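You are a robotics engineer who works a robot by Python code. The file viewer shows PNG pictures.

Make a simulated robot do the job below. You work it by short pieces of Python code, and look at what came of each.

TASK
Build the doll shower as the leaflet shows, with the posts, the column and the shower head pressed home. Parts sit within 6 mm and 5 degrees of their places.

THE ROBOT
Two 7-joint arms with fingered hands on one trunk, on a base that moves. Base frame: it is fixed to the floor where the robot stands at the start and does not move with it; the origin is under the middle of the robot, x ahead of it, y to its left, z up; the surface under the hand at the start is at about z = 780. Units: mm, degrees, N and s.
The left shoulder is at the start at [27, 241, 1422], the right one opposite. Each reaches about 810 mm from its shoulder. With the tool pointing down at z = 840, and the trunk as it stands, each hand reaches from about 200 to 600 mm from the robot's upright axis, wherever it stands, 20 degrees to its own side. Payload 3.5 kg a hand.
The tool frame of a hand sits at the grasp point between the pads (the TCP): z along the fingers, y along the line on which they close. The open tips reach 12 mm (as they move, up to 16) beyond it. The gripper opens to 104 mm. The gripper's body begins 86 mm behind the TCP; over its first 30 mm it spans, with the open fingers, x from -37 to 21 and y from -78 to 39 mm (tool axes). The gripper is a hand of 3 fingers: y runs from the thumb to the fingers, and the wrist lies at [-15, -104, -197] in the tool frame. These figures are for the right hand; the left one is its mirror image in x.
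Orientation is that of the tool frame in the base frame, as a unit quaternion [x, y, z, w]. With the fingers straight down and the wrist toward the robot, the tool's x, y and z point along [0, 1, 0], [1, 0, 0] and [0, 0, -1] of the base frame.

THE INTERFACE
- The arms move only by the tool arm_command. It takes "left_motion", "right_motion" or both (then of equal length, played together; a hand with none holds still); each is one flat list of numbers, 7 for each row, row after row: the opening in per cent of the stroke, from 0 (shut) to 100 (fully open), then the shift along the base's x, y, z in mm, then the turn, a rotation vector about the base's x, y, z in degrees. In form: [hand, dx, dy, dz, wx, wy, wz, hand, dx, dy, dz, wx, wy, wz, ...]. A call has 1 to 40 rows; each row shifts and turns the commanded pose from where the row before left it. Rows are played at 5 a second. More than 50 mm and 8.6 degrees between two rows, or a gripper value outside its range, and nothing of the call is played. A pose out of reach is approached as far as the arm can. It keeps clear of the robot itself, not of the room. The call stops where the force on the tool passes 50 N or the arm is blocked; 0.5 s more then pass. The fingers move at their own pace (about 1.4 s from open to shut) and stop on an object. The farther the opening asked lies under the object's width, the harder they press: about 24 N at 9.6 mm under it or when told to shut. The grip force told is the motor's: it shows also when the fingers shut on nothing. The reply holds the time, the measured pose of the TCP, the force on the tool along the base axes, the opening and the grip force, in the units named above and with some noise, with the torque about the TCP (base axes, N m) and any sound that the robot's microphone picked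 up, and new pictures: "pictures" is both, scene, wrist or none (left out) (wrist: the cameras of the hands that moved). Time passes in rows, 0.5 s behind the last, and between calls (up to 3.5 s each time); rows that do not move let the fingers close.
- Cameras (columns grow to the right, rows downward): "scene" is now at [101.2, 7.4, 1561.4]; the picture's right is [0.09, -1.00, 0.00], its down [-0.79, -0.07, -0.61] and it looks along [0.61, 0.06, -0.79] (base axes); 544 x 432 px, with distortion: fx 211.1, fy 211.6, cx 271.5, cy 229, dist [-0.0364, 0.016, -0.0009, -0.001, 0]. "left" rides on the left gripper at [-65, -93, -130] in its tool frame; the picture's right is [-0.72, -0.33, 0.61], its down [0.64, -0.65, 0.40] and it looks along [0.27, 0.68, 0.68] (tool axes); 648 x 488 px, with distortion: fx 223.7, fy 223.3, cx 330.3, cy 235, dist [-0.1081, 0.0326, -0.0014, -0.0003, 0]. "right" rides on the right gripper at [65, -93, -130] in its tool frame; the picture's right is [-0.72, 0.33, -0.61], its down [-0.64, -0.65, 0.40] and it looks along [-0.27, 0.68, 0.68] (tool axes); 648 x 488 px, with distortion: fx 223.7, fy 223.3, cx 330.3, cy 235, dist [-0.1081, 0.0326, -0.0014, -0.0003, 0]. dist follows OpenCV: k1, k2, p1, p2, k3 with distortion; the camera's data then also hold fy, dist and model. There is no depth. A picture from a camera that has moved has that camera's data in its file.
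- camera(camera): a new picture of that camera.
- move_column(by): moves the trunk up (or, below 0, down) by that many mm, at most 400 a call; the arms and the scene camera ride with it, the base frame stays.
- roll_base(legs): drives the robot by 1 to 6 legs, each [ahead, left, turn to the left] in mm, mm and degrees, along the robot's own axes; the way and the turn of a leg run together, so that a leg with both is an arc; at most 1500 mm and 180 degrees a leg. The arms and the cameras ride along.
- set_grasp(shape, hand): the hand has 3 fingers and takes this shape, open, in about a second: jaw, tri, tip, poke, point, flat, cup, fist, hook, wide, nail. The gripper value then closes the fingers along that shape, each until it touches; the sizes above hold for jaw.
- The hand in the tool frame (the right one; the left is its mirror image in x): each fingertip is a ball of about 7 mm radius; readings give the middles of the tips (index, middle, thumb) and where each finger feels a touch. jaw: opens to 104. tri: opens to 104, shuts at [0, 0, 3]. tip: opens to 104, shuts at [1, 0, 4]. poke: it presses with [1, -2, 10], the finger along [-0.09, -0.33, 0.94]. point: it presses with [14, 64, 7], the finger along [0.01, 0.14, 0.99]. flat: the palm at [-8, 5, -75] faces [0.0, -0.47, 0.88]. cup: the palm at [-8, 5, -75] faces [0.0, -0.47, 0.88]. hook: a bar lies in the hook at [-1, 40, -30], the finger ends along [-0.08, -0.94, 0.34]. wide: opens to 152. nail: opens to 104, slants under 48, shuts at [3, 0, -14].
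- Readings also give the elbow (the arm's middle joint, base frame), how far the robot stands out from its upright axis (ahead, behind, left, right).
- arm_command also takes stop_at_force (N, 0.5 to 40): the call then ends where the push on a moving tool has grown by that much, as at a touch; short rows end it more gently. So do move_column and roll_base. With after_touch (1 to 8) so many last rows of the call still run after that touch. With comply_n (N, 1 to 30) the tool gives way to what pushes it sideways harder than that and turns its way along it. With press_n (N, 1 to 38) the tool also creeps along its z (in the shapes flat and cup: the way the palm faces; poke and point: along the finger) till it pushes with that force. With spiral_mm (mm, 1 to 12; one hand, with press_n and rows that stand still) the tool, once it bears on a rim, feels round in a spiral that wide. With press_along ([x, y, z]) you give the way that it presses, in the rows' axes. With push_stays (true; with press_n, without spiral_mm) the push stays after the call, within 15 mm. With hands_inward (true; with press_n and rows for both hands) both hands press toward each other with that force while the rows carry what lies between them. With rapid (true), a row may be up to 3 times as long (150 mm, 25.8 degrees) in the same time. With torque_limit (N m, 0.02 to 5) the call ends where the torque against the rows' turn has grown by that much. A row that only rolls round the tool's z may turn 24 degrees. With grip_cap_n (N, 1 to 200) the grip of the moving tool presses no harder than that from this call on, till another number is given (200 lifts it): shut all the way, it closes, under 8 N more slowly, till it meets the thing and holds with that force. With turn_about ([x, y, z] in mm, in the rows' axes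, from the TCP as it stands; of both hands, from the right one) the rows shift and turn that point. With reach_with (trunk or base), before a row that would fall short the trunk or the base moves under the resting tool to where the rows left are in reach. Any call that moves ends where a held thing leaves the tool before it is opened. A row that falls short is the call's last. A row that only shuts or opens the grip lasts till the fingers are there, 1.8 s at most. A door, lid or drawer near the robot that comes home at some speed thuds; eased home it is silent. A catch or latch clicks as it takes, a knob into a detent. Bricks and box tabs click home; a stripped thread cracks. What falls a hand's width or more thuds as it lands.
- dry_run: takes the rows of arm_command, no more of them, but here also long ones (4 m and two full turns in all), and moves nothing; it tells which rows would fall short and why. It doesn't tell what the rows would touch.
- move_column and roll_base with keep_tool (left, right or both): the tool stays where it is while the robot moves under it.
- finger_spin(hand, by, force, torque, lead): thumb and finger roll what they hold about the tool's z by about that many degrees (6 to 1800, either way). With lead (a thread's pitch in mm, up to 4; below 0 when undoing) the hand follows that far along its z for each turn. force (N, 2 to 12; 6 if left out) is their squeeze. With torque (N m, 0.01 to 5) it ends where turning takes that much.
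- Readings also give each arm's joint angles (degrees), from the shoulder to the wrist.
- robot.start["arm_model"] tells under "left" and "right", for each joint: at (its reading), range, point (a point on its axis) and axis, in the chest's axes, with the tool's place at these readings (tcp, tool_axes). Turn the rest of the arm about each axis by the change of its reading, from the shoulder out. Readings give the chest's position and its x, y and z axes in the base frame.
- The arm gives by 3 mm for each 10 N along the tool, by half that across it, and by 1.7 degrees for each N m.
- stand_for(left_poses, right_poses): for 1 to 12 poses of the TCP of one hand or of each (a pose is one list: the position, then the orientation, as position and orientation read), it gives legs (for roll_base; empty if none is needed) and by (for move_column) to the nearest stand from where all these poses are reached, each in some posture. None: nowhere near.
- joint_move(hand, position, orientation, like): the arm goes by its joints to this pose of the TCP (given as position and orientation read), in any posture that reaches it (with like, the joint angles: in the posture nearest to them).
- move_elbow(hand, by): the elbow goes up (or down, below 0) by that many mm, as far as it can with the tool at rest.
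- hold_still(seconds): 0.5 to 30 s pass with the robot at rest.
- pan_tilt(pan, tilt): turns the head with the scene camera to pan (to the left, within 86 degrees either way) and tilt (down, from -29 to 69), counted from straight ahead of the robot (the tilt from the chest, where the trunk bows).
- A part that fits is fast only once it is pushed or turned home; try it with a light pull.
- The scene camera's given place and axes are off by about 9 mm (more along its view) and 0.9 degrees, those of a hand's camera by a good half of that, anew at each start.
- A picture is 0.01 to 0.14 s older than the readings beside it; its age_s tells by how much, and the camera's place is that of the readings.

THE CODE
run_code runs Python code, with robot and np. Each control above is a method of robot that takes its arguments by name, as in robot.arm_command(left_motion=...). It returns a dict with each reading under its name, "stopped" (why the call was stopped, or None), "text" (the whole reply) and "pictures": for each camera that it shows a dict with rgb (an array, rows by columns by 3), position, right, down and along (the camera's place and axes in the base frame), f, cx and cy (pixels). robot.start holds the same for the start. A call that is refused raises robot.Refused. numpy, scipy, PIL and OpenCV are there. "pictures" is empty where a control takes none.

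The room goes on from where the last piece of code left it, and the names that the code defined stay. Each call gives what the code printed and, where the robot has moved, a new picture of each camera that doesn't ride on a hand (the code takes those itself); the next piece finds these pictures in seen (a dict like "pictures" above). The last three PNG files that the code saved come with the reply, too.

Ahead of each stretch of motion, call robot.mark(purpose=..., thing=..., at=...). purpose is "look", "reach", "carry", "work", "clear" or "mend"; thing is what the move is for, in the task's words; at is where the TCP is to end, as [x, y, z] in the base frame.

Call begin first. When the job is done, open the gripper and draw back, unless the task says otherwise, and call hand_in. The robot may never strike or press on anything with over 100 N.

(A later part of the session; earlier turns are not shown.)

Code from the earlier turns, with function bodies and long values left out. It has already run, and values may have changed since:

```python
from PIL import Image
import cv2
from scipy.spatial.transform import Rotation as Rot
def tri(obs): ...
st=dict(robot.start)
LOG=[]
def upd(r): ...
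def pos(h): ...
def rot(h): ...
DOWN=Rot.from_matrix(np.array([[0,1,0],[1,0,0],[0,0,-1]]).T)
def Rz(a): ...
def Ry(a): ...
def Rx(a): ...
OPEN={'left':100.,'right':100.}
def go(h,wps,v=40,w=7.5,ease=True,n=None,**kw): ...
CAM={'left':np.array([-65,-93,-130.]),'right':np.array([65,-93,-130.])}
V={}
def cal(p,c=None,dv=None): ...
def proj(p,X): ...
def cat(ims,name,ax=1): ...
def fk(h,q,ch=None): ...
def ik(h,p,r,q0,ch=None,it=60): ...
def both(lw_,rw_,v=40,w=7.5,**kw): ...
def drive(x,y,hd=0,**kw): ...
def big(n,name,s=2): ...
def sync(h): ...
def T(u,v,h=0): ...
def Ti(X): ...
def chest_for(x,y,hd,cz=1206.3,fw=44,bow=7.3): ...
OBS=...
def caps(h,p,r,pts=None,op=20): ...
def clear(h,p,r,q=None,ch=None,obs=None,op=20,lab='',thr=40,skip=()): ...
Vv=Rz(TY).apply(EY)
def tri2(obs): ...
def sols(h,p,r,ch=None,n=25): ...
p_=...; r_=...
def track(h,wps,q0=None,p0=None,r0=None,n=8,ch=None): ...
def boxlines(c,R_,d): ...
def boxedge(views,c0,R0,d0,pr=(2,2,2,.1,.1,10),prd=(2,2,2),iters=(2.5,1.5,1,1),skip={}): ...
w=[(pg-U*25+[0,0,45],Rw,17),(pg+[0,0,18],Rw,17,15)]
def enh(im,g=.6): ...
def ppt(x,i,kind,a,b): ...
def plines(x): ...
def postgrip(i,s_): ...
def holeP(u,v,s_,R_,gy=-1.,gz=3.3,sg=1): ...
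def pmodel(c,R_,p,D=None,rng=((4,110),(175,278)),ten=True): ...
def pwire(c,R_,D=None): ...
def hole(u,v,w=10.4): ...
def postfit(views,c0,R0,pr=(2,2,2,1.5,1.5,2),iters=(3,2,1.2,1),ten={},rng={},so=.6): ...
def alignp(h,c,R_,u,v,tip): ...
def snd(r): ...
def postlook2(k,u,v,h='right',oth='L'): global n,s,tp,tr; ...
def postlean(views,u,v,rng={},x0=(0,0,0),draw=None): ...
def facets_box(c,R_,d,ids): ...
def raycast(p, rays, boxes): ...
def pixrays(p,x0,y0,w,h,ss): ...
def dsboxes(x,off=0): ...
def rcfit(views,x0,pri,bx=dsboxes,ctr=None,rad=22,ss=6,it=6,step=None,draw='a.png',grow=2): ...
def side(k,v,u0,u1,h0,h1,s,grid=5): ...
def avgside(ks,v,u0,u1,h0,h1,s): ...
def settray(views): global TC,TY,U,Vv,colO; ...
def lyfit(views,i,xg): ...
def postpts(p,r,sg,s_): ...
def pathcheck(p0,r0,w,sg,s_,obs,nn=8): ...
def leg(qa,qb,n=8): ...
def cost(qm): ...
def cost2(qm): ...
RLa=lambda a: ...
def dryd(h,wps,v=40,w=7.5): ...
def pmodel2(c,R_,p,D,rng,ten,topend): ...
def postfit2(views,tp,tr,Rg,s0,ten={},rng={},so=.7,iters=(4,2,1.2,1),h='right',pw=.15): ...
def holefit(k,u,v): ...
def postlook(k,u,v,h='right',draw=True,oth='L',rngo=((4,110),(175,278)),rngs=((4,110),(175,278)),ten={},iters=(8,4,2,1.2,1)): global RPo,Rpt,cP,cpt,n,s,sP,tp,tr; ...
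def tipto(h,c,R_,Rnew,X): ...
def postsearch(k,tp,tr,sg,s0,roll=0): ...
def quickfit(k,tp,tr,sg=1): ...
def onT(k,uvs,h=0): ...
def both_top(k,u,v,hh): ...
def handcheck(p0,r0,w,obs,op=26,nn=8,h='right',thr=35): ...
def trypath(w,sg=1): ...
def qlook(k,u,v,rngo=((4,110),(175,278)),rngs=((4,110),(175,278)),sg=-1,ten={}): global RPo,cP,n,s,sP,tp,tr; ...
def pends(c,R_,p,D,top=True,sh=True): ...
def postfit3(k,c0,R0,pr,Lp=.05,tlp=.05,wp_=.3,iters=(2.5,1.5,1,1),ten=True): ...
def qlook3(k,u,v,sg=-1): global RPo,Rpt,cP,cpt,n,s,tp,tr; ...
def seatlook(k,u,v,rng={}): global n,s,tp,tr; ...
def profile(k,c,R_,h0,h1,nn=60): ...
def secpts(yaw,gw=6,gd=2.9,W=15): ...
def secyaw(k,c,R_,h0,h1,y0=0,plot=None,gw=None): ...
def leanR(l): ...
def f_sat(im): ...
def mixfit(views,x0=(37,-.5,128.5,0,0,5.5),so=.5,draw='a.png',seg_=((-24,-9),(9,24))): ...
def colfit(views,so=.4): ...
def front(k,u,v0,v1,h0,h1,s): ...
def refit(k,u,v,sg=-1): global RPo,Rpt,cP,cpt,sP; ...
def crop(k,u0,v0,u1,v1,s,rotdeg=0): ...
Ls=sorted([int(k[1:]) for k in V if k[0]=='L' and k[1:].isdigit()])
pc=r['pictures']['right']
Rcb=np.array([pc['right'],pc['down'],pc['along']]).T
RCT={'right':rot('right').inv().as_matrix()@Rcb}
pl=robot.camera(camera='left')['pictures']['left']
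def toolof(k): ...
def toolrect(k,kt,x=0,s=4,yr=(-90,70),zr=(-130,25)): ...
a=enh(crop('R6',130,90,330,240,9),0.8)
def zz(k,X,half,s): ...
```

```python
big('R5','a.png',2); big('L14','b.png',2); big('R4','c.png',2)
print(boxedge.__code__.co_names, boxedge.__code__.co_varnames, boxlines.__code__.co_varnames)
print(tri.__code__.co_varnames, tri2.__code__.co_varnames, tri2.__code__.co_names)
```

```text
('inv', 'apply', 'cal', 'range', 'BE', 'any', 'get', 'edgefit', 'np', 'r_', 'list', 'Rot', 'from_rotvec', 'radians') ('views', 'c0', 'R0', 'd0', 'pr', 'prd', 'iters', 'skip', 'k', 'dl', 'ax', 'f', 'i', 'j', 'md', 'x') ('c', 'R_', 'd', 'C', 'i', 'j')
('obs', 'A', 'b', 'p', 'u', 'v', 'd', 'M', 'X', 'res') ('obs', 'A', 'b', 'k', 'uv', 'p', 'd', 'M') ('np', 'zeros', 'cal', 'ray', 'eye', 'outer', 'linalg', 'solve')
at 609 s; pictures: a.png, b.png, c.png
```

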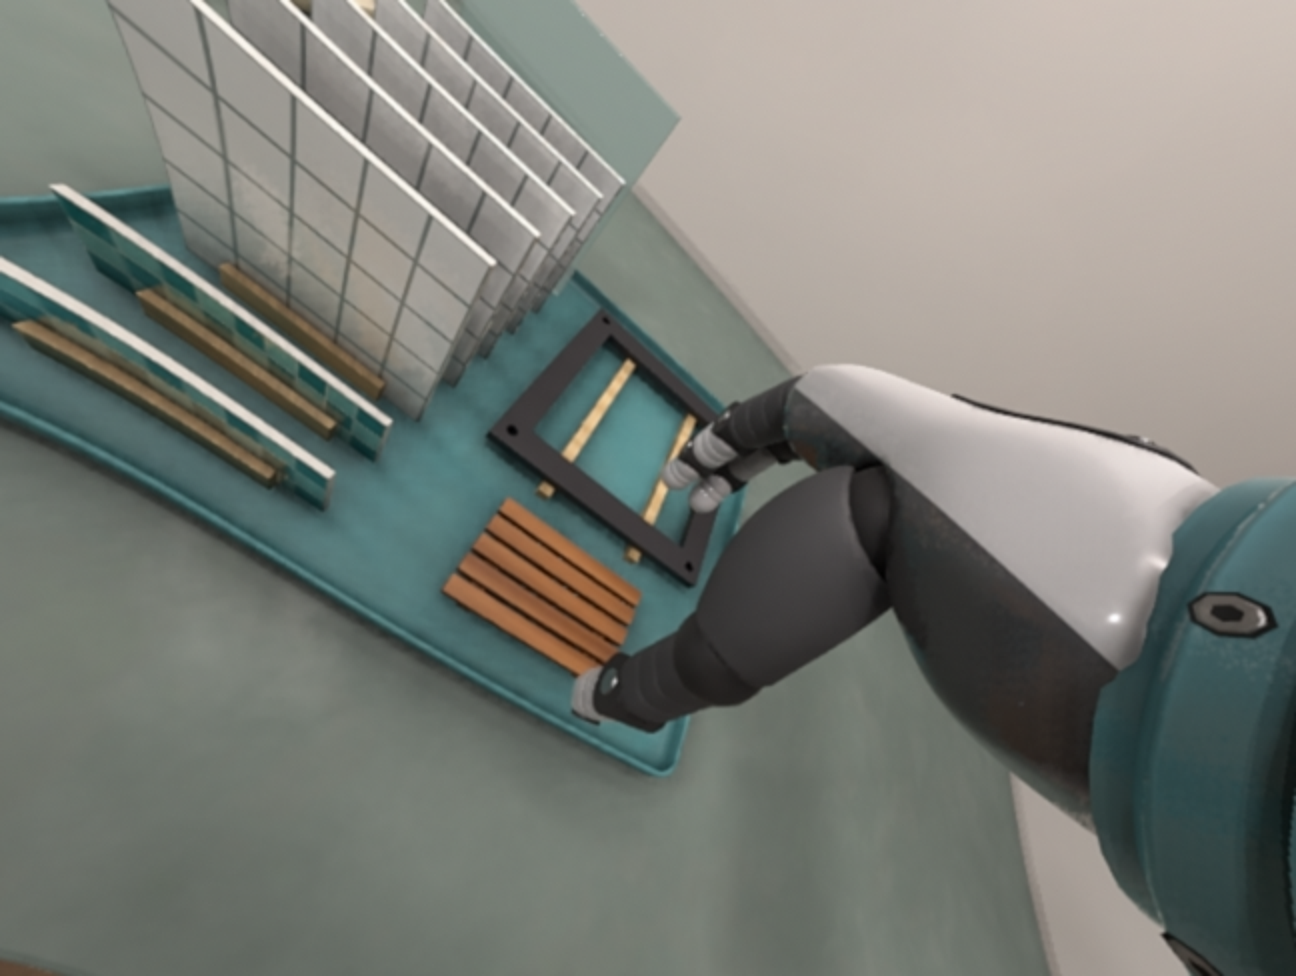

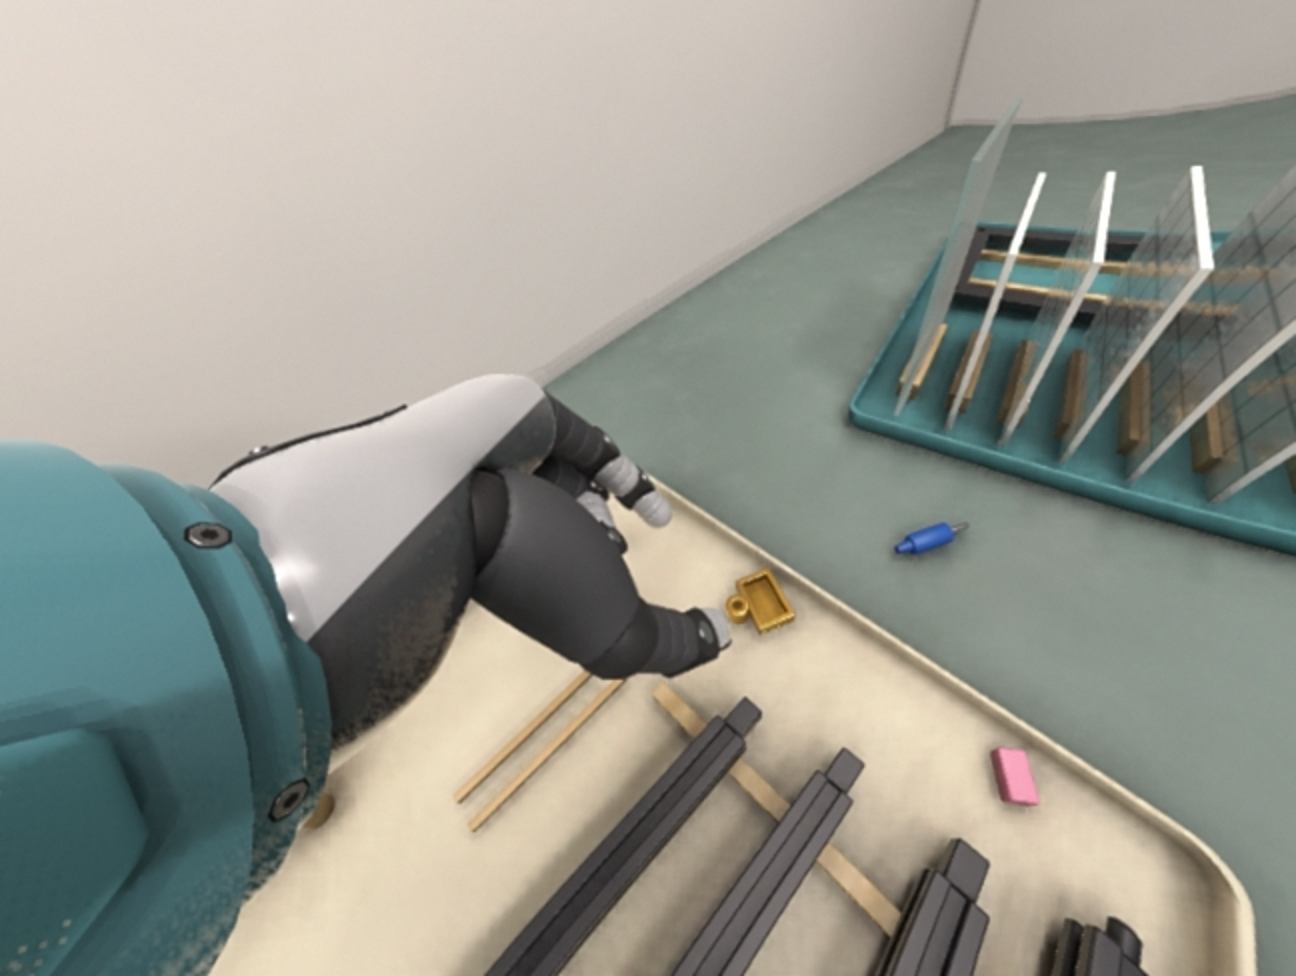

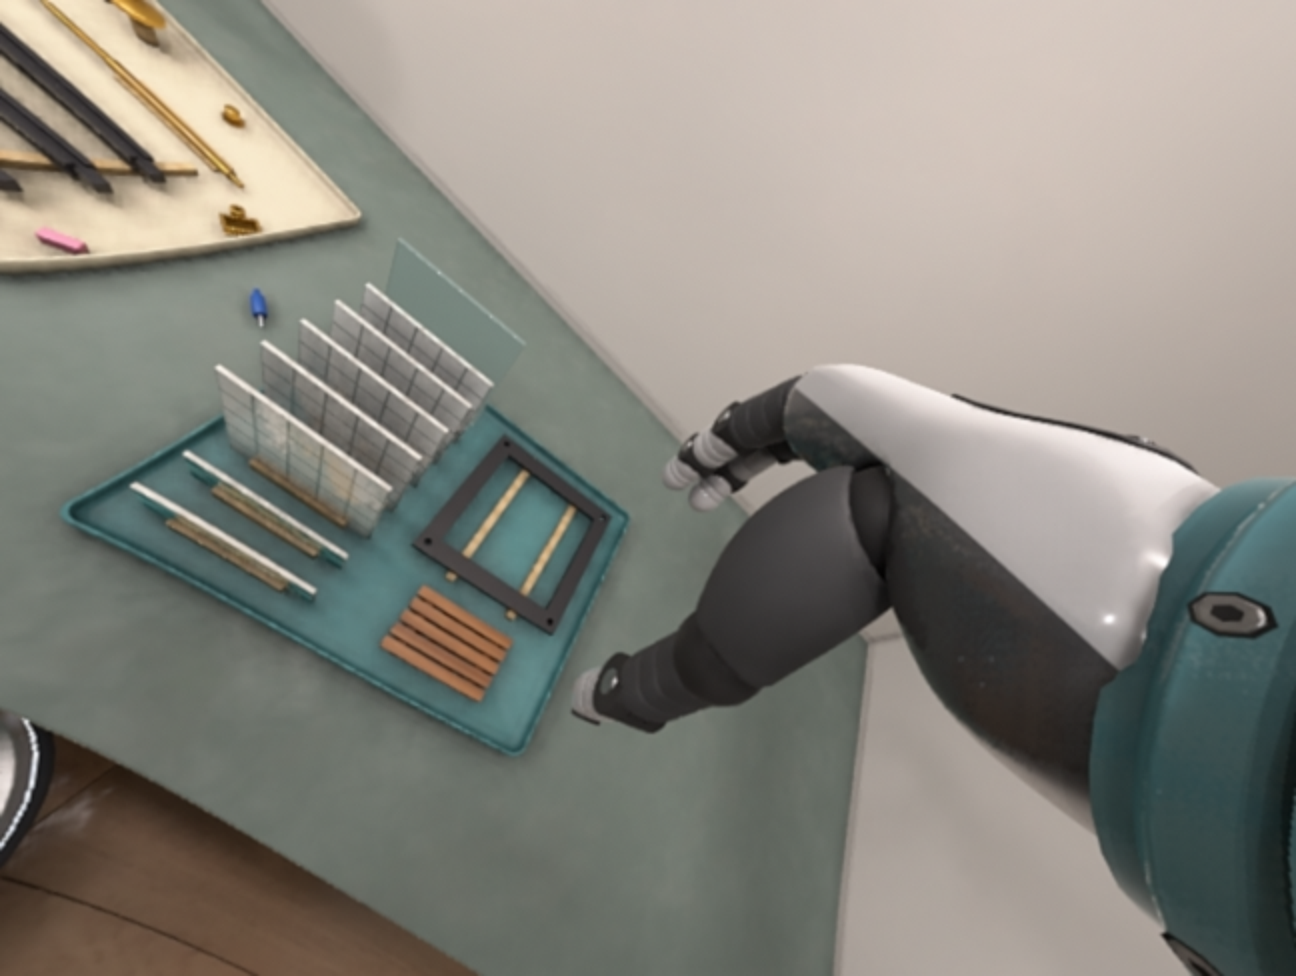

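```python
from scipy.optimize import least_squares
h2=lambda x,y:np.array([(x-0.5)/2,(y-0.5)/2])
PK={'R4':{(0,1):(134,486),(0,-1):(314,594),(1,1):(186,454),(1,-1):(346,556),(2,1):(219,368),(2,-1):(391,489),(3,1):(264,343),(3,-1):(421,458),(4,1):(303,321),(4,-1):(446,430),(5,1):(337,302),(5,-1):(470,406),(6,1):(368,285),(6,-1):(492,384),(7,1):(400,240),(7,-1):(524,343)},
'R5':{(0,-1):(333,474),(1,1):(56,186),(1,-1):(389,424),(2,-1):(494,263),(3,-1):(539,234),(4,-1):(573,213),(5,-1):(600,196),(6,-1):(623,183),(7,-1):(680,119)},
'R6':{(0,-1):(360,382),(1,-1):(446,320),(2,-1):(640,46),(3,-1):(681,49),(4,-1):(709,53),(5,-1):(729,55),(6,-1):(744,57)},
'L14':{(6,1):(1013,251),(6,-1):(1043,174),(5,1):(1099,263),(5,-1):(1112,173),(4,1):(1206,268),(4,-1):(1197,168),(7,1):(976,160),(7,-1):(1020,101)},
'L16':{(6,1):(1001,112),(6,-1):(1039,49),(5,1):(1122,100),(5,-1):(1134,30)}}
def rackpt(x,i,s):
    psi=np.radians(x[0]); n=np.array([np.cos(psi),np.sin(psi),0]); w=np.array([-n[1],n[0],0])
    zt=x[2] if i<2 else (x[3] if i<7 else x[4])
    return np.array([590,-310,0])+n*x[5+i]+w*(x[13+i]+s*x[1]/2)+[0,0,zt]
def rres(x):
    o=[]
    for k,d in PK.items():
        off=x[21:24] if k[0]=='L' else np.zeros(3)
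        for (i,s),uv in d.items():
            o+=list(proj(cal(k),np.array([rackpt(x,i,s)+off]))[0]-h2(*uv))
    o+=list(x[21:24]/10)+list((x[13:21]-x[13:21].mean())/2)
    return np.array(o)
x0=np.r_[11.5,136,821,905,943,np.arange(8)*34,np.zeros(8),0,0,0]
s_=least_squares(rres,x0); RK=s_.x
print(np.round(RK,1),np.std(s_.fun)); print(np.round(np.diff(RK[5:13]),1))
for i in range(8): print(i,np.round(rackpt(RK,i,0),1))
```

```text
[ 11.8 132.7 824.2 901.9 941.3  -1.4  32.1  68.4 102.8 137.1 170.  204.1 232.3 -19.7 -19.2 -18.6 -18.5 -18.4 -18.4 -18.8 -18.8  -1.    0.9   0.7] 0.4286581835807353
[33.5 36.3 34.4 34.3 32.9 34.1 28.2]
0 [ 592.7 -329.5  824.2]
1 [ 625.3 -322.3  824.2]
2 [ 660.8 -314.2  901.9]
3 [ 694.4 -307.   901.9]
4 [ 728.  -299.9  901.9]
5 [ 760.1 -293.2  901.9]
6 [ 793.6 -286.6  901.9]
7 [ 821.2 -280.8  941.3]
at 609 s; pictures: none, as the robot has not moved
```

```python
print(robot.start['chest position'],robot.start['chest axes'],robot.start['trunk travel left (down, up)'],robot.start['stands out'])
print(st['chest position'],st['chest axes'],st['trunk travel left (down, up)'],st['robot x, y, heading'],st['stands out'])
print(chest_for(169.9,299.5,14.1))
print(type(LOG),len(LOG)); print(str(LOG[-1])[:300])
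am=robot.start['arm_model']['right']; print(am)
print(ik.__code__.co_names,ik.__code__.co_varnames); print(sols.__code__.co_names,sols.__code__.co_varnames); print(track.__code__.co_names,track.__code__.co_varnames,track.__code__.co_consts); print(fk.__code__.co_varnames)
print(fk('right',st['right_joint angles']))
print(sols('right',pos('right'),rot('right'))[:3])
```

```text
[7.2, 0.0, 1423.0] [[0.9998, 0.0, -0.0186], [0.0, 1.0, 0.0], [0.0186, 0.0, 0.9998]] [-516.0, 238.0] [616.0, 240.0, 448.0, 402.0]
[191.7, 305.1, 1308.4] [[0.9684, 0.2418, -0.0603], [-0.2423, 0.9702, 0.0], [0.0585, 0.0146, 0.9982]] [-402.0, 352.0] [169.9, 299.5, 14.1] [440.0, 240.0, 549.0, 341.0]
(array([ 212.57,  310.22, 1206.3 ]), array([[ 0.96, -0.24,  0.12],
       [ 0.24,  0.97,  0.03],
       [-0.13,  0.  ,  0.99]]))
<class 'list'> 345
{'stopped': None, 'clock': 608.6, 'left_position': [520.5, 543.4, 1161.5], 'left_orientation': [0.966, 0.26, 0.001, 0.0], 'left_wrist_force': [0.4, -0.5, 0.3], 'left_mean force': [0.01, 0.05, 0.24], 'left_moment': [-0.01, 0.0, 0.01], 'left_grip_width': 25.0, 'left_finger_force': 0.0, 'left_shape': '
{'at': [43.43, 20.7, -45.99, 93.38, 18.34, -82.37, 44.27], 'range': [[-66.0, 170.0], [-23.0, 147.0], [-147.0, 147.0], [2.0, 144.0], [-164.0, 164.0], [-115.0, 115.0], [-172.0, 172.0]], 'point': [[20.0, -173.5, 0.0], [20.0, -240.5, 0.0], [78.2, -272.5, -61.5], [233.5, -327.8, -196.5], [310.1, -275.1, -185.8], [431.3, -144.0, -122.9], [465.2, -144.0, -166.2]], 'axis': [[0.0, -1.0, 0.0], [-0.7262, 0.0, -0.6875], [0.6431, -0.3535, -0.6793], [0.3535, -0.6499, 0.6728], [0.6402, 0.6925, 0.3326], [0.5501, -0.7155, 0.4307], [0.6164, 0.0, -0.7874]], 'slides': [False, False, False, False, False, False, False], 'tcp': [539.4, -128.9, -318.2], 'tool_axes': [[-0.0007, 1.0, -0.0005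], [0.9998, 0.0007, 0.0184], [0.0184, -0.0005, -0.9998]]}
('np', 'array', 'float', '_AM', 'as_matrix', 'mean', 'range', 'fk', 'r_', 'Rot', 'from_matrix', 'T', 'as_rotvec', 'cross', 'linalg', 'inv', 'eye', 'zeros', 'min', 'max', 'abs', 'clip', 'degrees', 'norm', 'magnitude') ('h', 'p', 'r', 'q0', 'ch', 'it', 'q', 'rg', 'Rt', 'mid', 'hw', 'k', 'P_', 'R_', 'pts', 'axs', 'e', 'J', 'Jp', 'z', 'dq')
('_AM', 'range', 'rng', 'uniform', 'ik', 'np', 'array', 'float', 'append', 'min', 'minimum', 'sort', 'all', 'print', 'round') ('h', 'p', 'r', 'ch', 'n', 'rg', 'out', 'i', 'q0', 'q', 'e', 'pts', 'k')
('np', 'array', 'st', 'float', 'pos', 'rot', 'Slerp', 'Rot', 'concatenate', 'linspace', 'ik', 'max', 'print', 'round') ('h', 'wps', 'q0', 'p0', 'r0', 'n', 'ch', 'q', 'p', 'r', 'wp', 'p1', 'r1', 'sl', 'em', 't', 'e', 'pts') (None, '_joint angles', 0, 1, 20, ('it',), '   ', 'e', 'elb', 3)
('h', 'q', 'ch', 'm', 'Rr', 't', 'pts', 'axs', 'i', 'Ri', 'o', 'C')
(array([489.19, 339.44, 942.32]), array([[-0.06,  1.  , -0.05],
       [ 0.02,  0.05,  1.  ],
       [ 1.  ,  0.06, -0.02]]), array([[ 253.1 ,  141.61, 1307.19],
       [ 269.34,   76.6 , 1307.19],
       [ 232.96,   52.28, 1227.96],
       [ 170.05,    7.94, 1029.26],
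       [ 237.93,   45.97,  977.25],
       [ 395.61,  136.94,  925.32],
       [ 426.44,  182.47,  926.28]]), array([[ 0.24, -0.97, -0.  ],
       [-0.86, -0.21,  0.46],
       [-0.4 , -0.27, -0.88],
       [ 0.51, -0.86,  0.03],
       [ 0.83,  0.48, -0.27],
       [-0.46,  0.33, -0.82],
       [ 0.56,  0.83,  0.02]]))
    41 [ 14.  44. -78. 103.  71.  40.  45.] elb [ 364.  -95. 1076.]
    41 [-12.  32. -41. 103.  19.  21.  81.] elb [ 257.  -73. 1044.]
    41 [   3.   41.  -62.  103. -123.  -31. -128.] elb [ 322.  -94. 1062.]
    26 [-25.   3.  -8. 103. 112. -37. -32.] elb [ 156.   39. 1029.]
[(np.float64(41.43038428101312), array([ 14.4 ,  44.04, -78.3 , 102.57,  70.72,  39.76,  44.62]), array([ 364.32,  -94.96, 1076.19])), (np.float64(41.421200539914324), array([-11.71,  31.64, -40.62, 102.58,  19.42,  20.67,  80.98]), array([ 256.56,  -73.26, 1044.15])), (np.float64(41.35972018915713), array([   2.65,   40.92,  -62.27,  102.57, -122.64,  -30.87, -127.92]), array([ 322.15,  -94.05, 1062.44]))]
at 609 s; pictures: none, as the robot has not moved
```

```python
def chz(x,y,hd,cz):
    fw=np.interp(cz,[1206,1308,1423,1661],[44,22.5,7.2,0]); bw=np.interp(cz,[1206,1308,1423,1661],[7.3,3.46,1.07,0])
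    return chest_for(x,y,hd,cz,fw,bw)
def RD(yaw): return Rz(yaw)*DOWN
print(np.round(RD(0).as_matrix(),2))
RG=np.array(am['range'])
def marg(q): return np.minimum(q-RG[:,0],RG[:,1]-q)
WP={'t1':(rackpt(RK,2,0)-[0,0,6],RD(11.8)),'sA':(rackpt(RK,0,0)-[0,0,6],RD(11.8)),'t5':(rackpt(RK,6,0)-[0,0,6],RD(11.8)),'gl':(rackpt(RK,7,0)-[0,0,6],RD(11.8)),
'Bhi':(T(72,-26,415),RD(5.8)),'Blo':(T(72,-26,195),RD(5.8)),'Lhi':(T(0,72,415),RD(95.8)),'Llo':(T(0,72,175),RD(95.8)),'Rhi':(T(0,-72,452),RD(95.8)),'Rlo':(T(0,-72,115),RD(95.8))}
seeds=[np.array([43.,20.7,-46,93,18,-82,44]),np.array([60.,50,-70,80,20,-70,40]),np.array([40.,45,-40,60,0,-50,0])]
import time as _t
t0=_t.time()
def best(p,r,ch):
    b=None
    for s in seeds[:2]:
        q,e,pts=ik('right',p,r,s,ch,it=50)
        m=marg(q).min() if np.max(e)<1 else -np.max(e)
        if b is None or m>b[0]: b=(m,q)
    return b
print(ik('right',*WP['t1'],seeds[0],chz(175,180,30,1308))[:2])
for by,hd,cz in [(299.5,14.1,1308),(180,30,1308),(180,30,1360),(180,30,1420),(220,30,1360),(140,20,1360),(220,40,1360),(180,40,1400)]:
    ch=chz(175,by,hd,cz)
    print((by,hd,cz),' '.join('%s:%.0f'%(k,best(*v,ch)[0]) for k,v in WP.items()))
print(_t.time()-t0)
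```

```text
[[ 0.  1.  0.]
 [ 1.  0.  0.]
 [ 0.  0. -1.]]
(array([  87.61,  115.29, -133.62,   85.58,  -21.37,   11.39,  107.36]), np.float64(2.6416662925187217e-13))
(299.5, 14.1, 1308) t1:28 sA:30 t5:-51 gl:-53 Bhi:24 Blo:17 Lhi:32 Llo:33 Rhi:35 Rlo:40
(180, 30, 1308) t1:16 sA:-127 t5:56 gl:20 Bhi:20 Blo:14 Lhi:31 Llo:32 Rhi:36 Rlo:42
(180, 30, 1360) t1:-84 sA:-140 t5:47 gl:41 Bhi:19 Blo:19 Lhi:32 Llo:29 Rhi:34 Rlo:51
(180, 30, 1420) t1:-175 sA:-180 t5:-3 gl:21 Bhi:17 Blo:28 Lhi:31 Llo:25 Rhi:33 Rlo:49
(220, 30, 1360) t1:-44 sA:-192 t5:28 gl:31 Bhi:20 Blo:16 Lhi:39 Llo:37 Rhi:27 Rlo:44
(140, 20, 1360) t1:26 sA:29 t5:52 gl:51 Bhi:13 Blo:10 Lhi:8 Llo:-2 Rhi:37 Rlo:33
(220, 40, 1360) t1:8 sA:-207 t5:29 gl:33 Bhi:18 Blo:12 Lhi:39 Llo:50 Rhi:17 Rlo:35
(180, 40, 1400) t1:-176 sA:-178 t5:-299 gl:39 Bhi:17 Blo:19 Lhi:45 Llo:41 Rhi:23 Rlo:49
4.951306104660034
at 609 s; pictures: none, as the robot has not moved
```

```python
from scipy.spatial.transform import Slerp
def trk(h,q0,p1,r1,ch,n=8,it=15,full=False):
    P,Rm,_,_=fk(h,q0,ch); r0=Rot.from_matrix(Rm); sl=Slerp([0,1],Rot.concatenate([r0,r1])); q=np.array(q0,float); out=[]
    for t in np.linspace(0,1,n+1)[1:]:
        q,e,pts=ik(h,P+(p1-P)*t,sl(t),q,ch,it=it if t<1 else 40); out.append((q,e,pts))
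    return out if full else (q,e,pts)
qn=np.array([43.,20.7,-46,93,18,-82,44])
for by,hd,cz in [(140,20,1360),(180,25,1340),(180,30,1308),(200,25,1308)]:
    ch=chz(175,by,hd,cz); print((by,hd,cz))
    for k,v in WP.items():
        q,e,pts=trk('right',qn,*v,ch); print('  ',k,np.round(q),'e%.1f'%e,'m%.0f'%marg(q).min(),'elb',np.round(pts[3]))
```

```text
(140, 20, 1360)
   t1 [-40.  85. -10.  84.   5.   0.  86.] e0.0 m26 elb [ 391. -356. 1315.]
   sA [-36.  66. -11.  75.  -7.   4.  80.] e0.0 m30 elb [ 331. -351. 1243.]
   t5 [ 19.  61. -29.  54.  87. -31. -23.] e0.0 m52 elb [ 444. -291. 1214.]
   gl [ 25.  61. -28.  53.  81. -38. -20.] e0.0 m51 elb [ 459. -286. 1223.]
   Bhi [ 98. -10. -86.  68.  56. -96.  89.] e0.0 m13 elb [ 537.  101. 1388.]
   Blo [ 59. -14. -74.  58.  14. -85.  82.] e0.0 m9 elb [ 486.  102. 1209.]
   Lhi [ 90. -15. -72.  52.  84. -67. -11.] e0.0 m8 elb [ 521.  123. 1358.]
   Llo [ 64. -22. -74.  31.  72. -47. -32.] e5.3 m1 elb [ 469.  139. 1237.]
   Rhi [ 88.  13. -67.  91.  86. -75.   1.] e0.0 m36 elb [ 587.  -11. 1349.]
   Rlo [ 48.   9. -71.  73.  59. -51. -23.] e0.0 m32 elb [ 507.  -17. 1155.]
(180, 25, 1340)
   t1 [ -20.   98.  -53.   81. -101.  -21.  171.] e164.9 m1 elb [ 460. -286. 1350.]
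   sA [-12.  84. -68.  72. -99. -30. 171.] e131.2 m1 elb [ 433. -293. 1282.]
   t5 [  1.  67. -13.  52. 102. -32. -35.] e0.0 m50 elb [ 450. -261. 1216.]
   gl [  9.  69. -15.  52.  96. -37. -30.] e0.0 m50 elb [ 466. -258. 1228.]
   Bhi [106.   5. -92.  87.  67. -96.  99.] e0.0 m19 elb [ 578.  104. 1408.]
   Blo [ 54.   1. -67.  82.  10. -98.  81.] e0.0 m17 elb [ 520.  102. 1157.]
   Lhi [ 89.   1. -69.  75.  80. -72.   1.] e0.0 m24 elb [ 576.  126. 1329.]
   Llo [ 60.  -1. -72.  67.  59. -56. -11.] e0.0 m22 elb [ 531.  115. 1182.]
   Rhi [ 90.  27. -64. 104.  89. -78.   6.] e0.0 m37 elb [ 614.   -4. 1336.]
   Rlo [ 44.  24. -67.  92.  56. -54. -15.] e0.0 m47 elb [ 533.  -25. 1132.]
(180, 30, 1308)
   t1 [ -8. 105. -76.  86. -94. -32. 171.] e165.8 m1 elb [ 496. -258. 1354.]
   sA [-13.  91. -80.  78. -88. -42. 171.] e127.6 m1 elb [ 481. -270. 1282.]
   t5 [-59.  93.   4.  62.  13.  17.  96.] e0.0 m7 elb [ 507. -254. 1289.]
   gl [-49. 104. -16.  62.  34.  21.  89.] e0.0 m17 elb [ 538. -228. 1324.]
   Bhi [116.  11. -97.  92.  76. -95. 102.] e0.0 m20 elb [ 589.  107. 1419.]
   Blo [  57.    7.  -66.   92.   14. -106.   84.] e0.0 m9 elb [ 554.  107. 1135.]
   Lhi [ 93.   7. -68.  81.  81. -75.   7.] e0.0 m30 elb [ 601.  133. 1313.]
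   Llo [ 61.   7. -69.  79.  57. -61.  -3.] e0.0 m30 elb [ 563.  113. 1153.]
   Rhi [ 95.  33. -63. 108.  93. -80.  11.] e0.0 m35 elb [ 634.    4. 1326.]
   Rlo [ 44.  31. -64. 102.  54. -58.  -7.] e0.0 m42 elb [ 562.  -30. 1111.]
(200, 25, 1308)
   t1 [  86.  107. -132.   81.  -14.   13.  103.] e0.0 m15 elb [ 377. -296. 1296.]
   sA [-10.  90. -74.  74. -99. -34. 171.] e150.9 m1 elb [ 444. -273. 1279.]
   t5 [ -5.  71.  -6.  55. 106. -34. -37.] e0.0 m53 elb [ 448. -253. 1205.]
   gl [  5.  73.  -9.  53. 100. -40. -32.] e0.0 m51 elb [ 464. -248. 1216.]
   Bhi [115.   9. -95.  91.  75. -95. 100.] e0.0 m20 elb [ 578.  104. 1415.]
   Blo [  58.    5.  -69.   91.   15. -104.   83.] e0.0 m11 elb [ 544.  105. 1139.]
   Lhi [ 93.   4. -68.  80.  83. -74.   4.] e0.0 m27 elb [ 588.  131. 1316.]
   Llo [ 62.   4. -71.  78.  59. -61.  -6.] e0.0 m27 elb [ 551.  114. 1155.]
   Rhi [ 95.  30. -63. 106.  94. -79.   7.] e0.0 m36 elb [ 618.    1. 1326.]
   Rlo [ 46.  29. -65. 101.  57. -58. -12.] e0.0 m43 elb [ 544.  -28. 1110.]
at 609 s; pictures: none, as the robot has not moved
```

```python
def _ang(a,u,v):
    u=u-a*(a@u); v=v-a*(a@v); return np.arctan2(a@np.cross(u,v),u@v)
def _rv(a,t): 
    K=np.array([[0,-a[2],a[1]],[a[2],0,-a[0]],[-a[1],a[0],0]]); return np.eye(3)+np.sin(t)*K+(1-np.cos(t))*K@K
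def dav(M,a1,a2,a3):
    u=a3; v=M@a3; c=a1@a2
    al=(c*(a2@u)-a1@v)/(c*c-1); be=(c*(a1@v)-a2@u)/(c*c-1); cr=np.cross(a1,a2)
    g2=(1-al*al-be*be-2*al*be*c)/(cr@cr); g=np.sqrt(max(g2,0)); out=[]
    for s in (1,-1):
        z=al*a1+be*a2+s*g*cr; t2=_ang(a2,u,z); t1=_ang(a1,z,v)
        M3=(_rv(a1,t1)@_rv(a2,t2)).T@M; w=np.cross(a3,a2); t3=_ang(a3,w,M3@w); out.append(np.degrees([t1,t2,t3]))
    return out
wrap=lambda a:(a+180)%360-180
def swiv(h,p,r,ch,phis):
    m=robot.start['arm_model'][h]; A=np.array(m['axis']); A/=np.linalg.norm(A,axis=1)[:,None]; Pt=np.array(m['point']); q0=np.array(m['at']); rg=np.array(m['range'])
    Rt0=np.array(m['tool_axes']).T; S=Pt[1]; W0=Pt[5]; wt=Rt0.T@(W0-np.array(m['tcp']))
    C=ch[1]; Rt=C.T@r.as_matrix(); W=C.T@(p-ch[0])+Rt@wt; d=np.linalg.norm(W-S)
    ts=np.radians(np.linspace(2,144,143)-q0[3]); ds=np.array([np.linalg.norm(Pt[3]+_rv(A[3],t)@(W0-Pt[3])-S) for t in ts[::7]])
    i0=np.argmax(ds)
    if d>ds.max() or d<ds.min(): return None
    t4=np.interp(-d,-ds[i0:],ts[::7][i0:]); R4=_rv(A[3],t4); W4=Pt[3]+R4@(W0-Pt[3])-S
    n=(W-S)/d; n4=W4/np.linalg.norm(W4); e4=Pt[3]-S; e4=e4-n4*(n4@e4); e4/=np.linalg.norm(e4)
    dn=np.array([0,0,-1.]); dn=dn-n*(n@dn); dn/=np.linalg.norm(dn); ou=np.cross(n,dn)*(1 if h=='right' else -1)*-1
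    res=[]
    for ph in phis:
        e=dn*np.cos(np.radians(ph))+ou*np.sin(np.radians(ph))
        Rs=np.array([n,e,np.cross(n,e)]).T@np.array([n4,e4,np.cross(n4,e4)])
        qs=[wrap(s+q0[:3]) for s in dav(Rs,*A[:3])]; qs=min(qs,key=lambda q:abs(q[1]-20))
        Rw=(Rs@R4).T@Rt@Rt0.T; qw=[wrap(s+q0[4:]) for s in dav(Rw,*A[4:])]; qw=sorted(qw,key=lambda q:q[1])
        res.append((np.r_[qs,np.degrees(t4)+q0[3],qw[0]],np.r_[qs,np.degrees(t4)+q0[3],qw[1]],ch[0]+C@(S+Rs@(Pt[3]-S))))
    return res
ch=chz(175,180,25,1340)
for k in ['sA','t1','t5','gl','Bhi','Blo','Lhi','Llo','Rhi','Rlo']:
    print(k)
    for ph,o in zip(range(0,101,20),swiv('right',*WP[k],ch,range(0,101,20))): print('   ',ph,np.round(o[0]),np.round(o[2]))
o=swiv('right',*WP['t1'],ch,[30])[0]; print(fk('right',o[0],ch)[0],WP['t1'][0])
```

```text
sA
    0 [  2.  17.  85.  71.  39. -77. -77.] [ 356. -126. 1058.]
    20 [-10.  19.  71.  71.  52. -68. -68.] [ 317. -155. 1067.]
    40 [-21.  24.  59.  71.  65. -58. -61.] [ 288. -190. 1088.]
    60 [-31.  30.  46.  71.  78. -47. -56.] [ 274. -227. 1119.]
    80 [-39.  39.  35.  71.  93. -35. -55.] [ 276. -261. 1156.]
    100 [-47.  48.  23.  71. 114. -23. -61.] [ 293. -288. 1195.]
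t1
    0 [  5.  21.  75.  80.  35. -83. -61.] [ 386. -134. 1068.]
    20 [ -7.  25.  64.  80.  48. -74. -51.] [ 345. -173. 1079.]
    40 [-19.  32.  54.  80.  60. -63. -43.] [ 317. -215. 1106.]
    60 [-31.  40.  45.  80.  72. -51. -36.] [ 304. -254. 1145.]
    80 [-42.  49.  38.  80.  84. -38. -32.] [ 308. -287. 1192.]
    100 [-54.  59.  32.  80.  99. -25. -33.] [ 328. -308. 1241.]
t5
    0 [ 21.  34.  55.  52.  32. -67. -55.] [ 472. -155. 1119.]
    20 [ 13.  40.  42.  52.  46. -61. -47.] [ 454. -184. 1126.]
    40 [  7.  47.  28.  52.  61. -54. -40.] [ 442. -213. 1144.]
    60 [  2.  54.  14.  52.  76. -45. -36.] [ 439. -237. 1169.]
    80 [  0.  63.  -3.  52.  92. -36. -34.] [ 445. -255. 1199.]
    100 [  5.  71. -26.  52. 113. -27. -38.] [ 458. -264. 1231.]
gl
    0 [ 26.  37.  51.  52.  30. -70. -50.] [ 492. -157. 1137.]
    20 [ 18.  43.  38.  52.  45. -64. -42.] [ 475. -187. 1144.]
    40 [ 12.  50.  24.  52.  60. -57. -36.] [ 463. -215. 1162.]
    60 [  8.  58.   9.  52.  75. -49. -32.] [ 459. -239. 1188.]
    80 [  8.  67.  -9.  52.  91. -40. -30.] [ 463. -255. 1219.]
    100 [ 18.  75. -36.  52. 112. -31. -33.] [ 475. -261. 1252.]
Bhi
    0 [  54.  -32.  -21.   87.  -36. -117.   31.] [ 434.  220. 1203.]
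    20 [  61.  -20.  -33.   87.  -15. -123.   46.] [ 487.  190. 1212.]
    40 [  69.  -10.  -46.   87.    9. -124.   63.] [ 533.  160. 1241.]
    60 [  80.   -2.  -60.   87.   31. -119.   79.] [ 566.  134. 1287.]
    80 [  92.    4.  -75.   87.   50. -109.   91.] [ 582.  114. 1344.]
    100 [105.   5. -91.  87.  66. -97.  98.] [ 579.  105. 1405.]
Blo
    0 [ 30. -20. -31.  82. -31. -91.  48.] [ 396.  148. 1103.]
    20 [ 38. -10. -44.  82. -16. -97.  60.] [ 448.  123. 1111.]
    40 [ 48.  -3. -59.  82.   1. -99.  74.] [ 497.  107. 1137.]
    60 [ 59.   2. -75.  82.  17. -96.  87.] [ 538.  100. 1179.]
    80 [ 72.   4. -91.  82.  33. -91.  99.] [ 564.  104. 1230.]
    100 [  84.    2. -107.   82.   47.  -82.  110.] [ 574.  119. 1286.]
Lhi
    0 [  61.  -30.  -15.   75.   21. -106.  -26.] [ 457.  219. 1227.]
    20 [  66.  -19.  -30.   75.   39. -100.  -15.] [ 502.  190. 1235.]
    40 [ 73. -10. -44.  75.  56. -91.  -7.] [ 539.  162. 1260.]
    60 [ 82.  -2. -59.  75.  71. -79.  -1.] [ 566.  138. 1300.]
    80 [ 93.   2. -76.  75.  85. -67.   2.] [ 579.  121. 1349.]
    100 [105.   3. -92.  75. 101. -55.   1.] [ 575.  113. 1401.]
Llo
    0 [ 37. -21. -25.  67.  21. -77. -38.] [ 422.  161. 1124.]
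    20 [ 43. -12. -41.  67.  35. -72. -28.] [ 462.  138. 1131.]
    40 [ 51.  -5. -56.  67.  48. -64. -19.] [ 501.  122. 1152.]
    60 [ 61.  -1. -73.  67.  60. -55. -11.] [ 534.  115. 1185.]
    80 [ 71.   1. -90.  67.  73. -44.  -5.] [ 556.  118. 1227.]
    100 [  81.   -1. -107.   67.   87.  -33.   -2.] [ 565.  130. 1272.]
Rhi
    0 [  58.  -17.  -10.  104.   36. -130.  -20.] [ 500.  169. 1198.]
    20 [  62.   -3.  -23.  104.   55. -118.   -6.] [ 548.  115. 1209.]
    40 [  70.   11.  -36.  104.   70. -103.    2.] [ 586.   63. 1243.]
    60 [ 81.  22. -53. 104.  82. -88.   6.] [ 609.   18. 1296.]
    80 [ 96.  29. -72. 104.  93. -71.   6.] [ 613.  -14. 1362.]
    100 [113.  31. -94. 104. 107. -55.   3.] [ 600.  -30. 1432.]
Rlo
    0 [ 18.  -6. -18.  91.  28. -84. -49.] [ 388.   59. 1057.]
    20 [ 24.   6. -33.  91.  39. -76. -36.] [ 437.   17. 1066.]
    40 [ 33.  17. -49.  91.  48. -65. -25.] [ 488.  -12. 1093.]
    60 [ 45.  24. -68.  91.  57. -54. -15.] [ 536.  -25. 1136.]
    80 [ 60.  27. -89.  91.  63. -41.  -5.] [ 574.  -21. 1188.]
    100 [  75.   24. -110.   91.   67.  -27.    7.] [ 598.    1. 1244.]
[ 660.82 -314.26  895.83] [ 660.75 -314.17  895.87]
at 609 s; pictures: none, as the robot has not moved
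```

```python
def score(ch,phis=(35,50,65,80)):
    o={}
    for k,v in WP.items():
        s=swiv('right',*v,ch,phis)
        if s is None: o[k]=-99; continue
        o[k]=max(min(marg(a[0]).min(),abs(a[0][5])-10) for a in s)
    return o
res=[]
for bx in (140,175):
  for by in (140,180,220,260):
    for hd in (10,20,30,40):
        for cz in (1340,1400,1460):
            o=score(chz(bx,by,hd,cz)); res.append((min(o.values()),bx,by,hd,cz,o))
res.sort(key=lambda a:-a[0])
for a in res[:14]: print(np.round(a[0]),a[1:5],' '.join('%s:%.0f'%kv for kv in a[5].items()))
```

```text
13.0 (140, 180, 20, 1340) t1:52 sA:47 t5:23 gl:16 Bhi:13 Blo:21 Lhi:17 Llo:14 Rhi:44 Rlo:40
13.0 (140, 140, 30, 1400) t1:46 sA:40 t5:25 gl:28 Bhi:16 Blo:22 Lhi:24 Llo:13 Rhi:47 Rlo:38
11.0 (175, 140, 30, 1400) t1:45 sA:40 t5:38 gl:42 Bhi:11 Blo:23 Lhi:25 Llo:17 Rhi:41 Rlo:39
10.0 (140, 140, 30, 1340) t1:49 sA:42 t5:45 gl:48 Bhi:10 Blo:26 Lhi:24 Llo:21 Rhi:44 Rlo:42
10.0 (140, 140, 40, 1400) t1:45 sA:42 t5:34 gl:37 Bhi:10 Blo:31 Lhi:41 Llo:32 Rhi:36 Rlo:42
9.0 (175, 180, 20, 1340) t1:50 sA:48 t5:44 gl:45 Bhi:9 Blo:20 Lhi:18 Llo:16 Rhi:44 Rlo:40
8.0 (175, 180, 30, 1400) t1:49 sA:44 t5:30 gl:34 Bhi:8 Blo:30 Lhi:33 Llo:27 Rhi:33 Rlo:41
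7.0 (140, 180, 30, 1340) t1:49 sA:48 t5:37 gl:36 Bhi:7 Blo:26 Lhi:33 Llo:31 Rhi:41 Rlo:48
6.0 (175, 220, 20, 1340) t1:50 sA:50 t5:28 gl:27 Bhi:6 Blo:25 Lhi:26 Llo:25 Rhi:38 Rlo:45
6.0 (175, 140, 30, 1340) t1:45 sA:37 t5:48 gl:51 Bhi:6 Blo:25 Lhi:24 Llo:22 Rhi:42 Rlo:43
6.0 (175, 140, 40, 1400) t1:40 sA:38 t5:41 gl:45 Bhi:6 Blo:27 Lhi:40 Llo:33 Rhi:30 Rlo:42
4.0 (175, 140, 20, 1340) t1:50 sA:43 t5:45 gl:49 Bhi:12 Blo:12 Lhi:8 Llo:4 Rhi:37 Rlo:35
4.0 (140, 140, 40, 1340) t1:42 sA:38 t5:47 gl:50 Bhi:4 Blo:23 Lhi:41 Llo:37 Rhi:37 Rlo:49
3.0 (175, 180, 40, 1400) t1:43 sA:42 t5:33 gl:39 Bhi:3 Blo:24 Lhi:47 Llo:37 Rhi:23 Rlo:46
at 609 s; pictures: none, as the robot has not moved
```

```python
print({k:len(v) for k,v in OBS.items()}); print(type(OBS['leaflet']), np.array(OBS['leaflet'][0],dtype=object))
print(caps('left',pos('left'),rot('left'))[:3] if isinstance(caps('left',pos('left'),rot('left')),list) else caps('left',pos('left'),rot('left')))
m=V['L204']['m']; print(m.dtype,m.mean())
Image.fromarray((m*255).astype(np.uint8) if m.max()<=1 else m.astype(np.uint8)).save('a.png')
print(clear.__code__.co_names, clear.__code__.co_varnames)
```

```text
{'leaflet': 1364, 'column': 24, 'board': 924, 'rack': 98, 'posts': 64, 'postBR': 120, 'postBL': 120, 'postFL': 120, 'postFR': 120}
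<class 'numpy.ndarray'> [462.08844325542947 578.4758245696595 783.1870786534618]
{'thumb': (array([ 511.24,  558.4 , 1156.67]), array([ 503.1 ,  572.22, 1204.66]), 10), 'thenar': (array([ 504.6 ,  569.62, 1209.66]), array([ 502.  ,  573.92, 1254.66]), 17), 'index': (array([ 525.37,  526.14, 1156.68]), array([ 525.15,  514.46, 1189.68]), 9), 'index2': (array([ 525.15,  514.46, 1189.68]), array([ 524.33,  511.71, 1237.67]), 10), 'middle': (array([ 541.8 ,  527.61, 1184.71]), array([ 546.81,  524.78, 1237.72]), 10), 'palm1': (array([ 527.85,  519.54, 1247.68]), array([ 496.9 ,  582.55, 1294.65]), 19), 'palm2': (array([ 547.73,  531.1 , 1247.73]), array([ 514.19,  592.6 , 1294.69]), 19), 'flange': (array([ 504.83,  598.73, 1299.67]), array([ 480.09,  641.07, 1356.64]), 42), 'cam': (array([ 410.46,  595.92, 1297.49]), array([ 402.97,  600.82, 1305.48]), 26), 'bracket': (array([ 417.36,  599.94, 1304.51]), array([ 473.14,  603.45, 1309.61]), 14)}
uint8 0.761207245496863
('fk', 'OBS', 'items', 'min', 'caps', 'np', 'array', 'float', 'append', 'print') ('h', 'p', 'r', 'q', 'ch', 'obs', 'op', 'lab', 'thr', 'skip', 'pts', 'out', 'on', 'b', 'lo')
at 609 s; pictures: a.png
```

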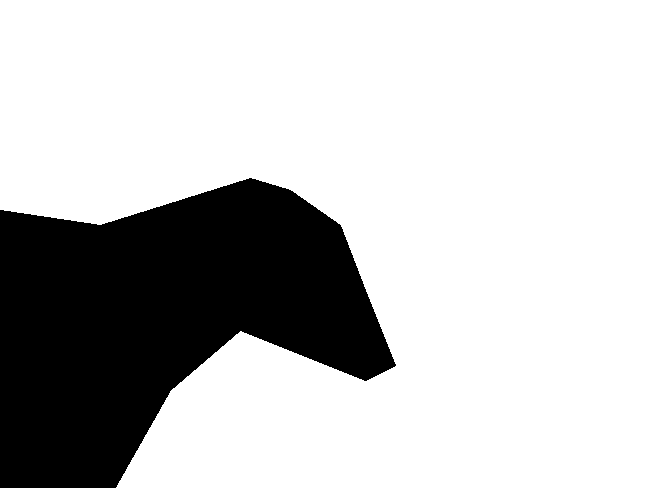

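```python
from scipy.spatial import cKDTree
def spheres(h,p,r,pts=None,op=20):
    o=[]
    for k,(a,b,rad) in caps(h,p,r,pts,op).items():
        n=max(2,int(np.linalg.norm(b-a)/15)+1)
        for t in np.linspace(0,1,n): o.append(np.r_[a+(b-a)*t,rad])
    return np.array(o)
SL=spheres('left',np.zeros(3),Rot.identity(),op=24); SR=spheres('right',np.zeros(3),Rot.identity(),op=12)
sw=[]
for (u,v,yaw,h0,h1) in [(72,-26,5.8,195,430),(0,72,95.8,175,430),(0,-72,95.8,115,470)]:
    for hh in np.arange(h0,h1,20):
        sw.append(np.c_[T(u,v,hh)+RD(yaw).apply(SR[:,:3]),SR[:,3]])
for hh in np.arange(290,430,15):
    for s in np.linspace(-70,70,10):
        sw.append(np.array([np.r_[T(72,s,hh),5],np.r_[T(s,72,hh),5],np.r_[T(s,-72,hh),5]]))
sw=np.vstack(sw)
fixed=np.vstack([OBS[k] for k in ['leaflet','postBR','postBL','postFL','postFR','board']]); tF=cKDTree(fixed)
CH=chz(165,170,27,1400)
print(st['left_joint angles']); chn=(np.array(st['chest position']),np.array(st['chest axes']).T)
for o in swiv('left',pos('left'),rot('left'),chn,[20,40,60,80]): print(np.round(o[0]),np.round(o[1]),np.round(o[2]))
print(st['left_elbow'])
mask=cv2.erode(V['L204']['m'],np.ones((25,25),np.uint8))
tops=np.array([T(u,v,h) for u,v in [(72,72),(72,-72),(-72,72),(-72,-72)] for h in (283,320)])
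p0=dict(cal('L204'))
def camof(h,p,r):
    Rc_=r.as_matrix()@RCT[h]; d=dict(V['L204']); d.update(position=p+r.apply(CAM[h]),right=Rc_[:,0],down=Rc_[:,1],along=Rc_[:,2]); return d
rg_=np.random.default_rng(1); cand=[]
t0=_t.time()
while _t.time()-t0<25:
    c=T(rg_.uniform(-220,100),rg_.uniform(-20,260),rg_.uniform(310,480))
    r=Rz(rg_.uniform(-150,60))*Ry(-rg_.uniform(0,110))*Rx(rg_.uniform(-50,50))*DOWN
    p=c-r.apply(CAM['left']); d=camof('left',p,r)
    if ((tops-c)@d['along']<30).any(): continue
    uv=proj(d,tops)
    if (uv<20).any() or (uv[:,0]>625).any() or (uv[:,1]>468).any(): continue
    if not mask[uv[:,1].astype(int),uv[:,0].astype(int)].all(): continue
    S_=p+r.apply(SL[:,:3])
    c1=(tF.query(S_)[0]-SL[:,3]).min()
    if c1<30: continue
    c2=(np.linalg.norm(S_[:,None]-sw[None,:,:3],axis=2)-SL[:,3,None]-sw[None,:,3]).min()
    if c2<25: continue
    s=swiv('left',p,r,CH,(30,50,70))
    if s is None: continue
    rgl=np.array(robot.start['arm_model']['left']['range'])
    mm=max(min(np.minimum(q-rgl[:,0],rgl[:,1]-q).min(),abs(q[5])-10) for a in s for q in a[:2])
    if mm<12: continue
    ds=np.linalg.norm(tops[::2]-c,axis=1)
    cand.append((ds@[3,3,2,2]/10,c,r,p,ds,c1,c2,mm,(r*rot('left').inv()).magnitude()*57.3))
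cand.sort(key=lambda a:a[0]); print(len(cand))
for a in cand[:14]: print(round(a[0]),np.round(Ti(a[1])),'tcp',np.round(Ti(a[3])),np.round(a[4]),'clr %.0f %.0f m%.0f turn%.0f'%a[5:],'z',np.round(a[2].apply([0,0,1]),2),'y',np.round(a[2].apply([0,1,0]),2))
```

```text
[88.7, 57.7, -73.8, 119.0, 101.8, -65.6, -13.6]
[  47.   18.  -10.  119.   71. -119.  -17.] [  47.   18.  -10.  119. -109.  119.  163.] [ 342.  684. 1117.]
[  52.   34.  -23.  119.   82. -102.  -13.] [ 52.  34. -23. 119. -98. 102. 167.] [ 316.  750. 1158.]
[ 64.  48. -42. 119.  91. -84. -12.] [ 64.  48. -42. 119. -89.  84. 168.] [ 292.  797. 1220.]
[ 87.  58. -72. 119. 101. -66. -14.] [ 87.  58. -72. 119. -79.  66. 166.] [ 274.  821. 1295.]
[276.9, 821.8, 1300.2]
311
249 [-48. 203. 387.] tcp [ 75. 135. 287.] [205. 317. 168. 294.] clr 30 35 m40 turn29 z [ 0.14 -0.35 -0.93] y [ 0.72 -0.6   0.34]
257 [-74. 215. 358.] tcp [ 60. 139. 281.] [218. 331. 162. 297.] clr 31 26 m45 turn35 z [ 0.26 -0.43 -0.86] y [ 0.67 -0.56  0.48]
263 [-209.   57.  380.] tcp [-77. 126. 294.] [298. 324. 169. 212.] clr 38 31 m14 turn74 z [ 0.41  0.01 -0.91] y [0.89 0.19 0.41]
266 [-79. 221. 367.] tcp [ 55. 158. 280.] [229. 341. 172. 305.] clr 35 39 m49 turn37 z [ 0.23 -0.41 -0.88] y [ 0.76 -0.49  0.43]
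268 [-101.  225.  330.] tcp [-22. 158. 192.] [236. 347. 163. 302.] clr 30 29 m34 turn51 z [-0.18 -0.55 -0.81] y [ 0.92 -0.38  0.06]
271 [-145.  203.  321.] tcp [ 20. 163. 290.] [256. 352. 154. 287.] clr 65 29 m49 turn57 z [ 0.59 -0.43 -0.68] y [ 0.65 -0.25  0.72]
274 [-173.  178.  338.] tcp [-81. 131. 200.] [273. 354. 156. 275.] clr 35 35 m52 turn68 z [-0.   -0.64 -0.77] y [ 1.   -0.05  0.04]
275 [-100.  236.  319.] tcp [ 56. 162. 325.] [240. 354. 170. 311.] clr 63 35 m49 turn56 z [ 0.65 -0.48 -0.59] y [ 0.38 -0.46  0.8 ]
276 [-64. 250. 329.] tcp [ 72. 148. 361.] [228. 352. 184. 325.] clr 85 27 m28 turn60 z [ 0.67 -0.55 -0.5 ] y [ 0.11 -0.58  0.8 ]
277 [-188.  155.  359.] tcp [-68. 138. 236.] [284. 354. 162. 266.] clr 47 31 m46 turn73 z [ 0.24 -0.55 -0.8 ] y [0.97 0.14 0.19]
278 [-79. 226. 388.] tcp [ 40. 152. 287.] [240. 350. 187. 316.] clr 52 28 m43 turn51 z [ 0.1  -0.61 -0.78] y [ 0.88 -0.32  0.36]
278 [-60. 242. 369.] tcp [ 79. 161. 304.] [231. 351. 191. 326.] clr 43 49 m32 turn34 z [ 0.33 -0.4  -0.85] y [ 0.58 -0.62  0.52]
278 [-110.  229.  344.] tcp [ 38. 160. 288.] [248. 357. 173. 310.] clr 52 35 m48 turn60 z [ 0.38 -0.66 -0.65] y [ 0.77 -0.16  0.62]
281 [-100.  223.  382.] tcp [ 27. 164. 282.] [250. 356. 183. 313.] clr 51 28 m48 turn34 z [ 0.16 -0.37 -0.92] y [ 0.79 -0.51  0.34]
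at 609 s; pictures: none, as the robot has not moved
```

```python
sync()
p_=pos('right'); r_=rot('right'); print(p_, OPEN)
w=[(p_-Vv*60,r_,32)]
dryd('right',w)
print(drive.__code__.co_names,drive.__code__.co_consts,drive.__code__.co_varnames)
```

```text
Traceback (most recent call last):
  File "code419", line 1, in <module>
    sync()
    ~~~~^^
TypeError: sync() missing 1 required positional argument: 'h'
at 609 s; pictures: none, as the robot has not moved
```

```python
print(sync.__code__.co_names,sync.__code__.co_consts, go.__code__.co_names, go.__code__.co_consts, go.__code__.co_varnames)
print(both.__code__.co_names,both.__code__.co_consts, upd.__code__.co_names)
p_=pos('right'); r_=rot('right'); print(p_, OPEN)
w=[(p_-Vv*60,r_,32)]
dryd('right',w)
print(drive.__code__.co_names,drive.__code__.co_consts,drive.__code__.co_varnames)
```

```text
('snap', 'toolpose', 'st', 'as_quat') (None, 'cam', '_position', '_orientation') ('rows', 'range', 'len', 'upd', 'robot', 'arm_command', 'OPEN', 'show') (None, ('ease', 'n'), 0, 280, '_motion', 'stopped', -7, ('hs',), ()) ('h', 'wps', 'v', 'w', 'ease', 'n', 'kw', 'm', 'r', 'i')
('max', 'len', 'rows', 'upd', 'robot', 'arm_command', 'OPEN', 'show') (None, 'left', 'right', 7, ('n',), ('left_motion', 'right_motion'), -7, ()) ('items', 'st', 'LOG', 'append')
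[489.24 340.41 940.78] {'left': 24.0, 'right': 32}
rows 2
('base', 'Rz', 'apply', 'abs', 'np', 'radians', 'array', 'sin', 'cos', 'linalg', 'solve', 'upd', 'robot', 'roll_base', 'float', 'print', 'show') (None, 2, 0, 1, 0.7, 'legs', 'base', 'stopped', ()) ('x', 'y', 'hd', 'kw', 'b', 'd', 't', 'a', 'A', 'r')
at 609 s; pictures: scene
```

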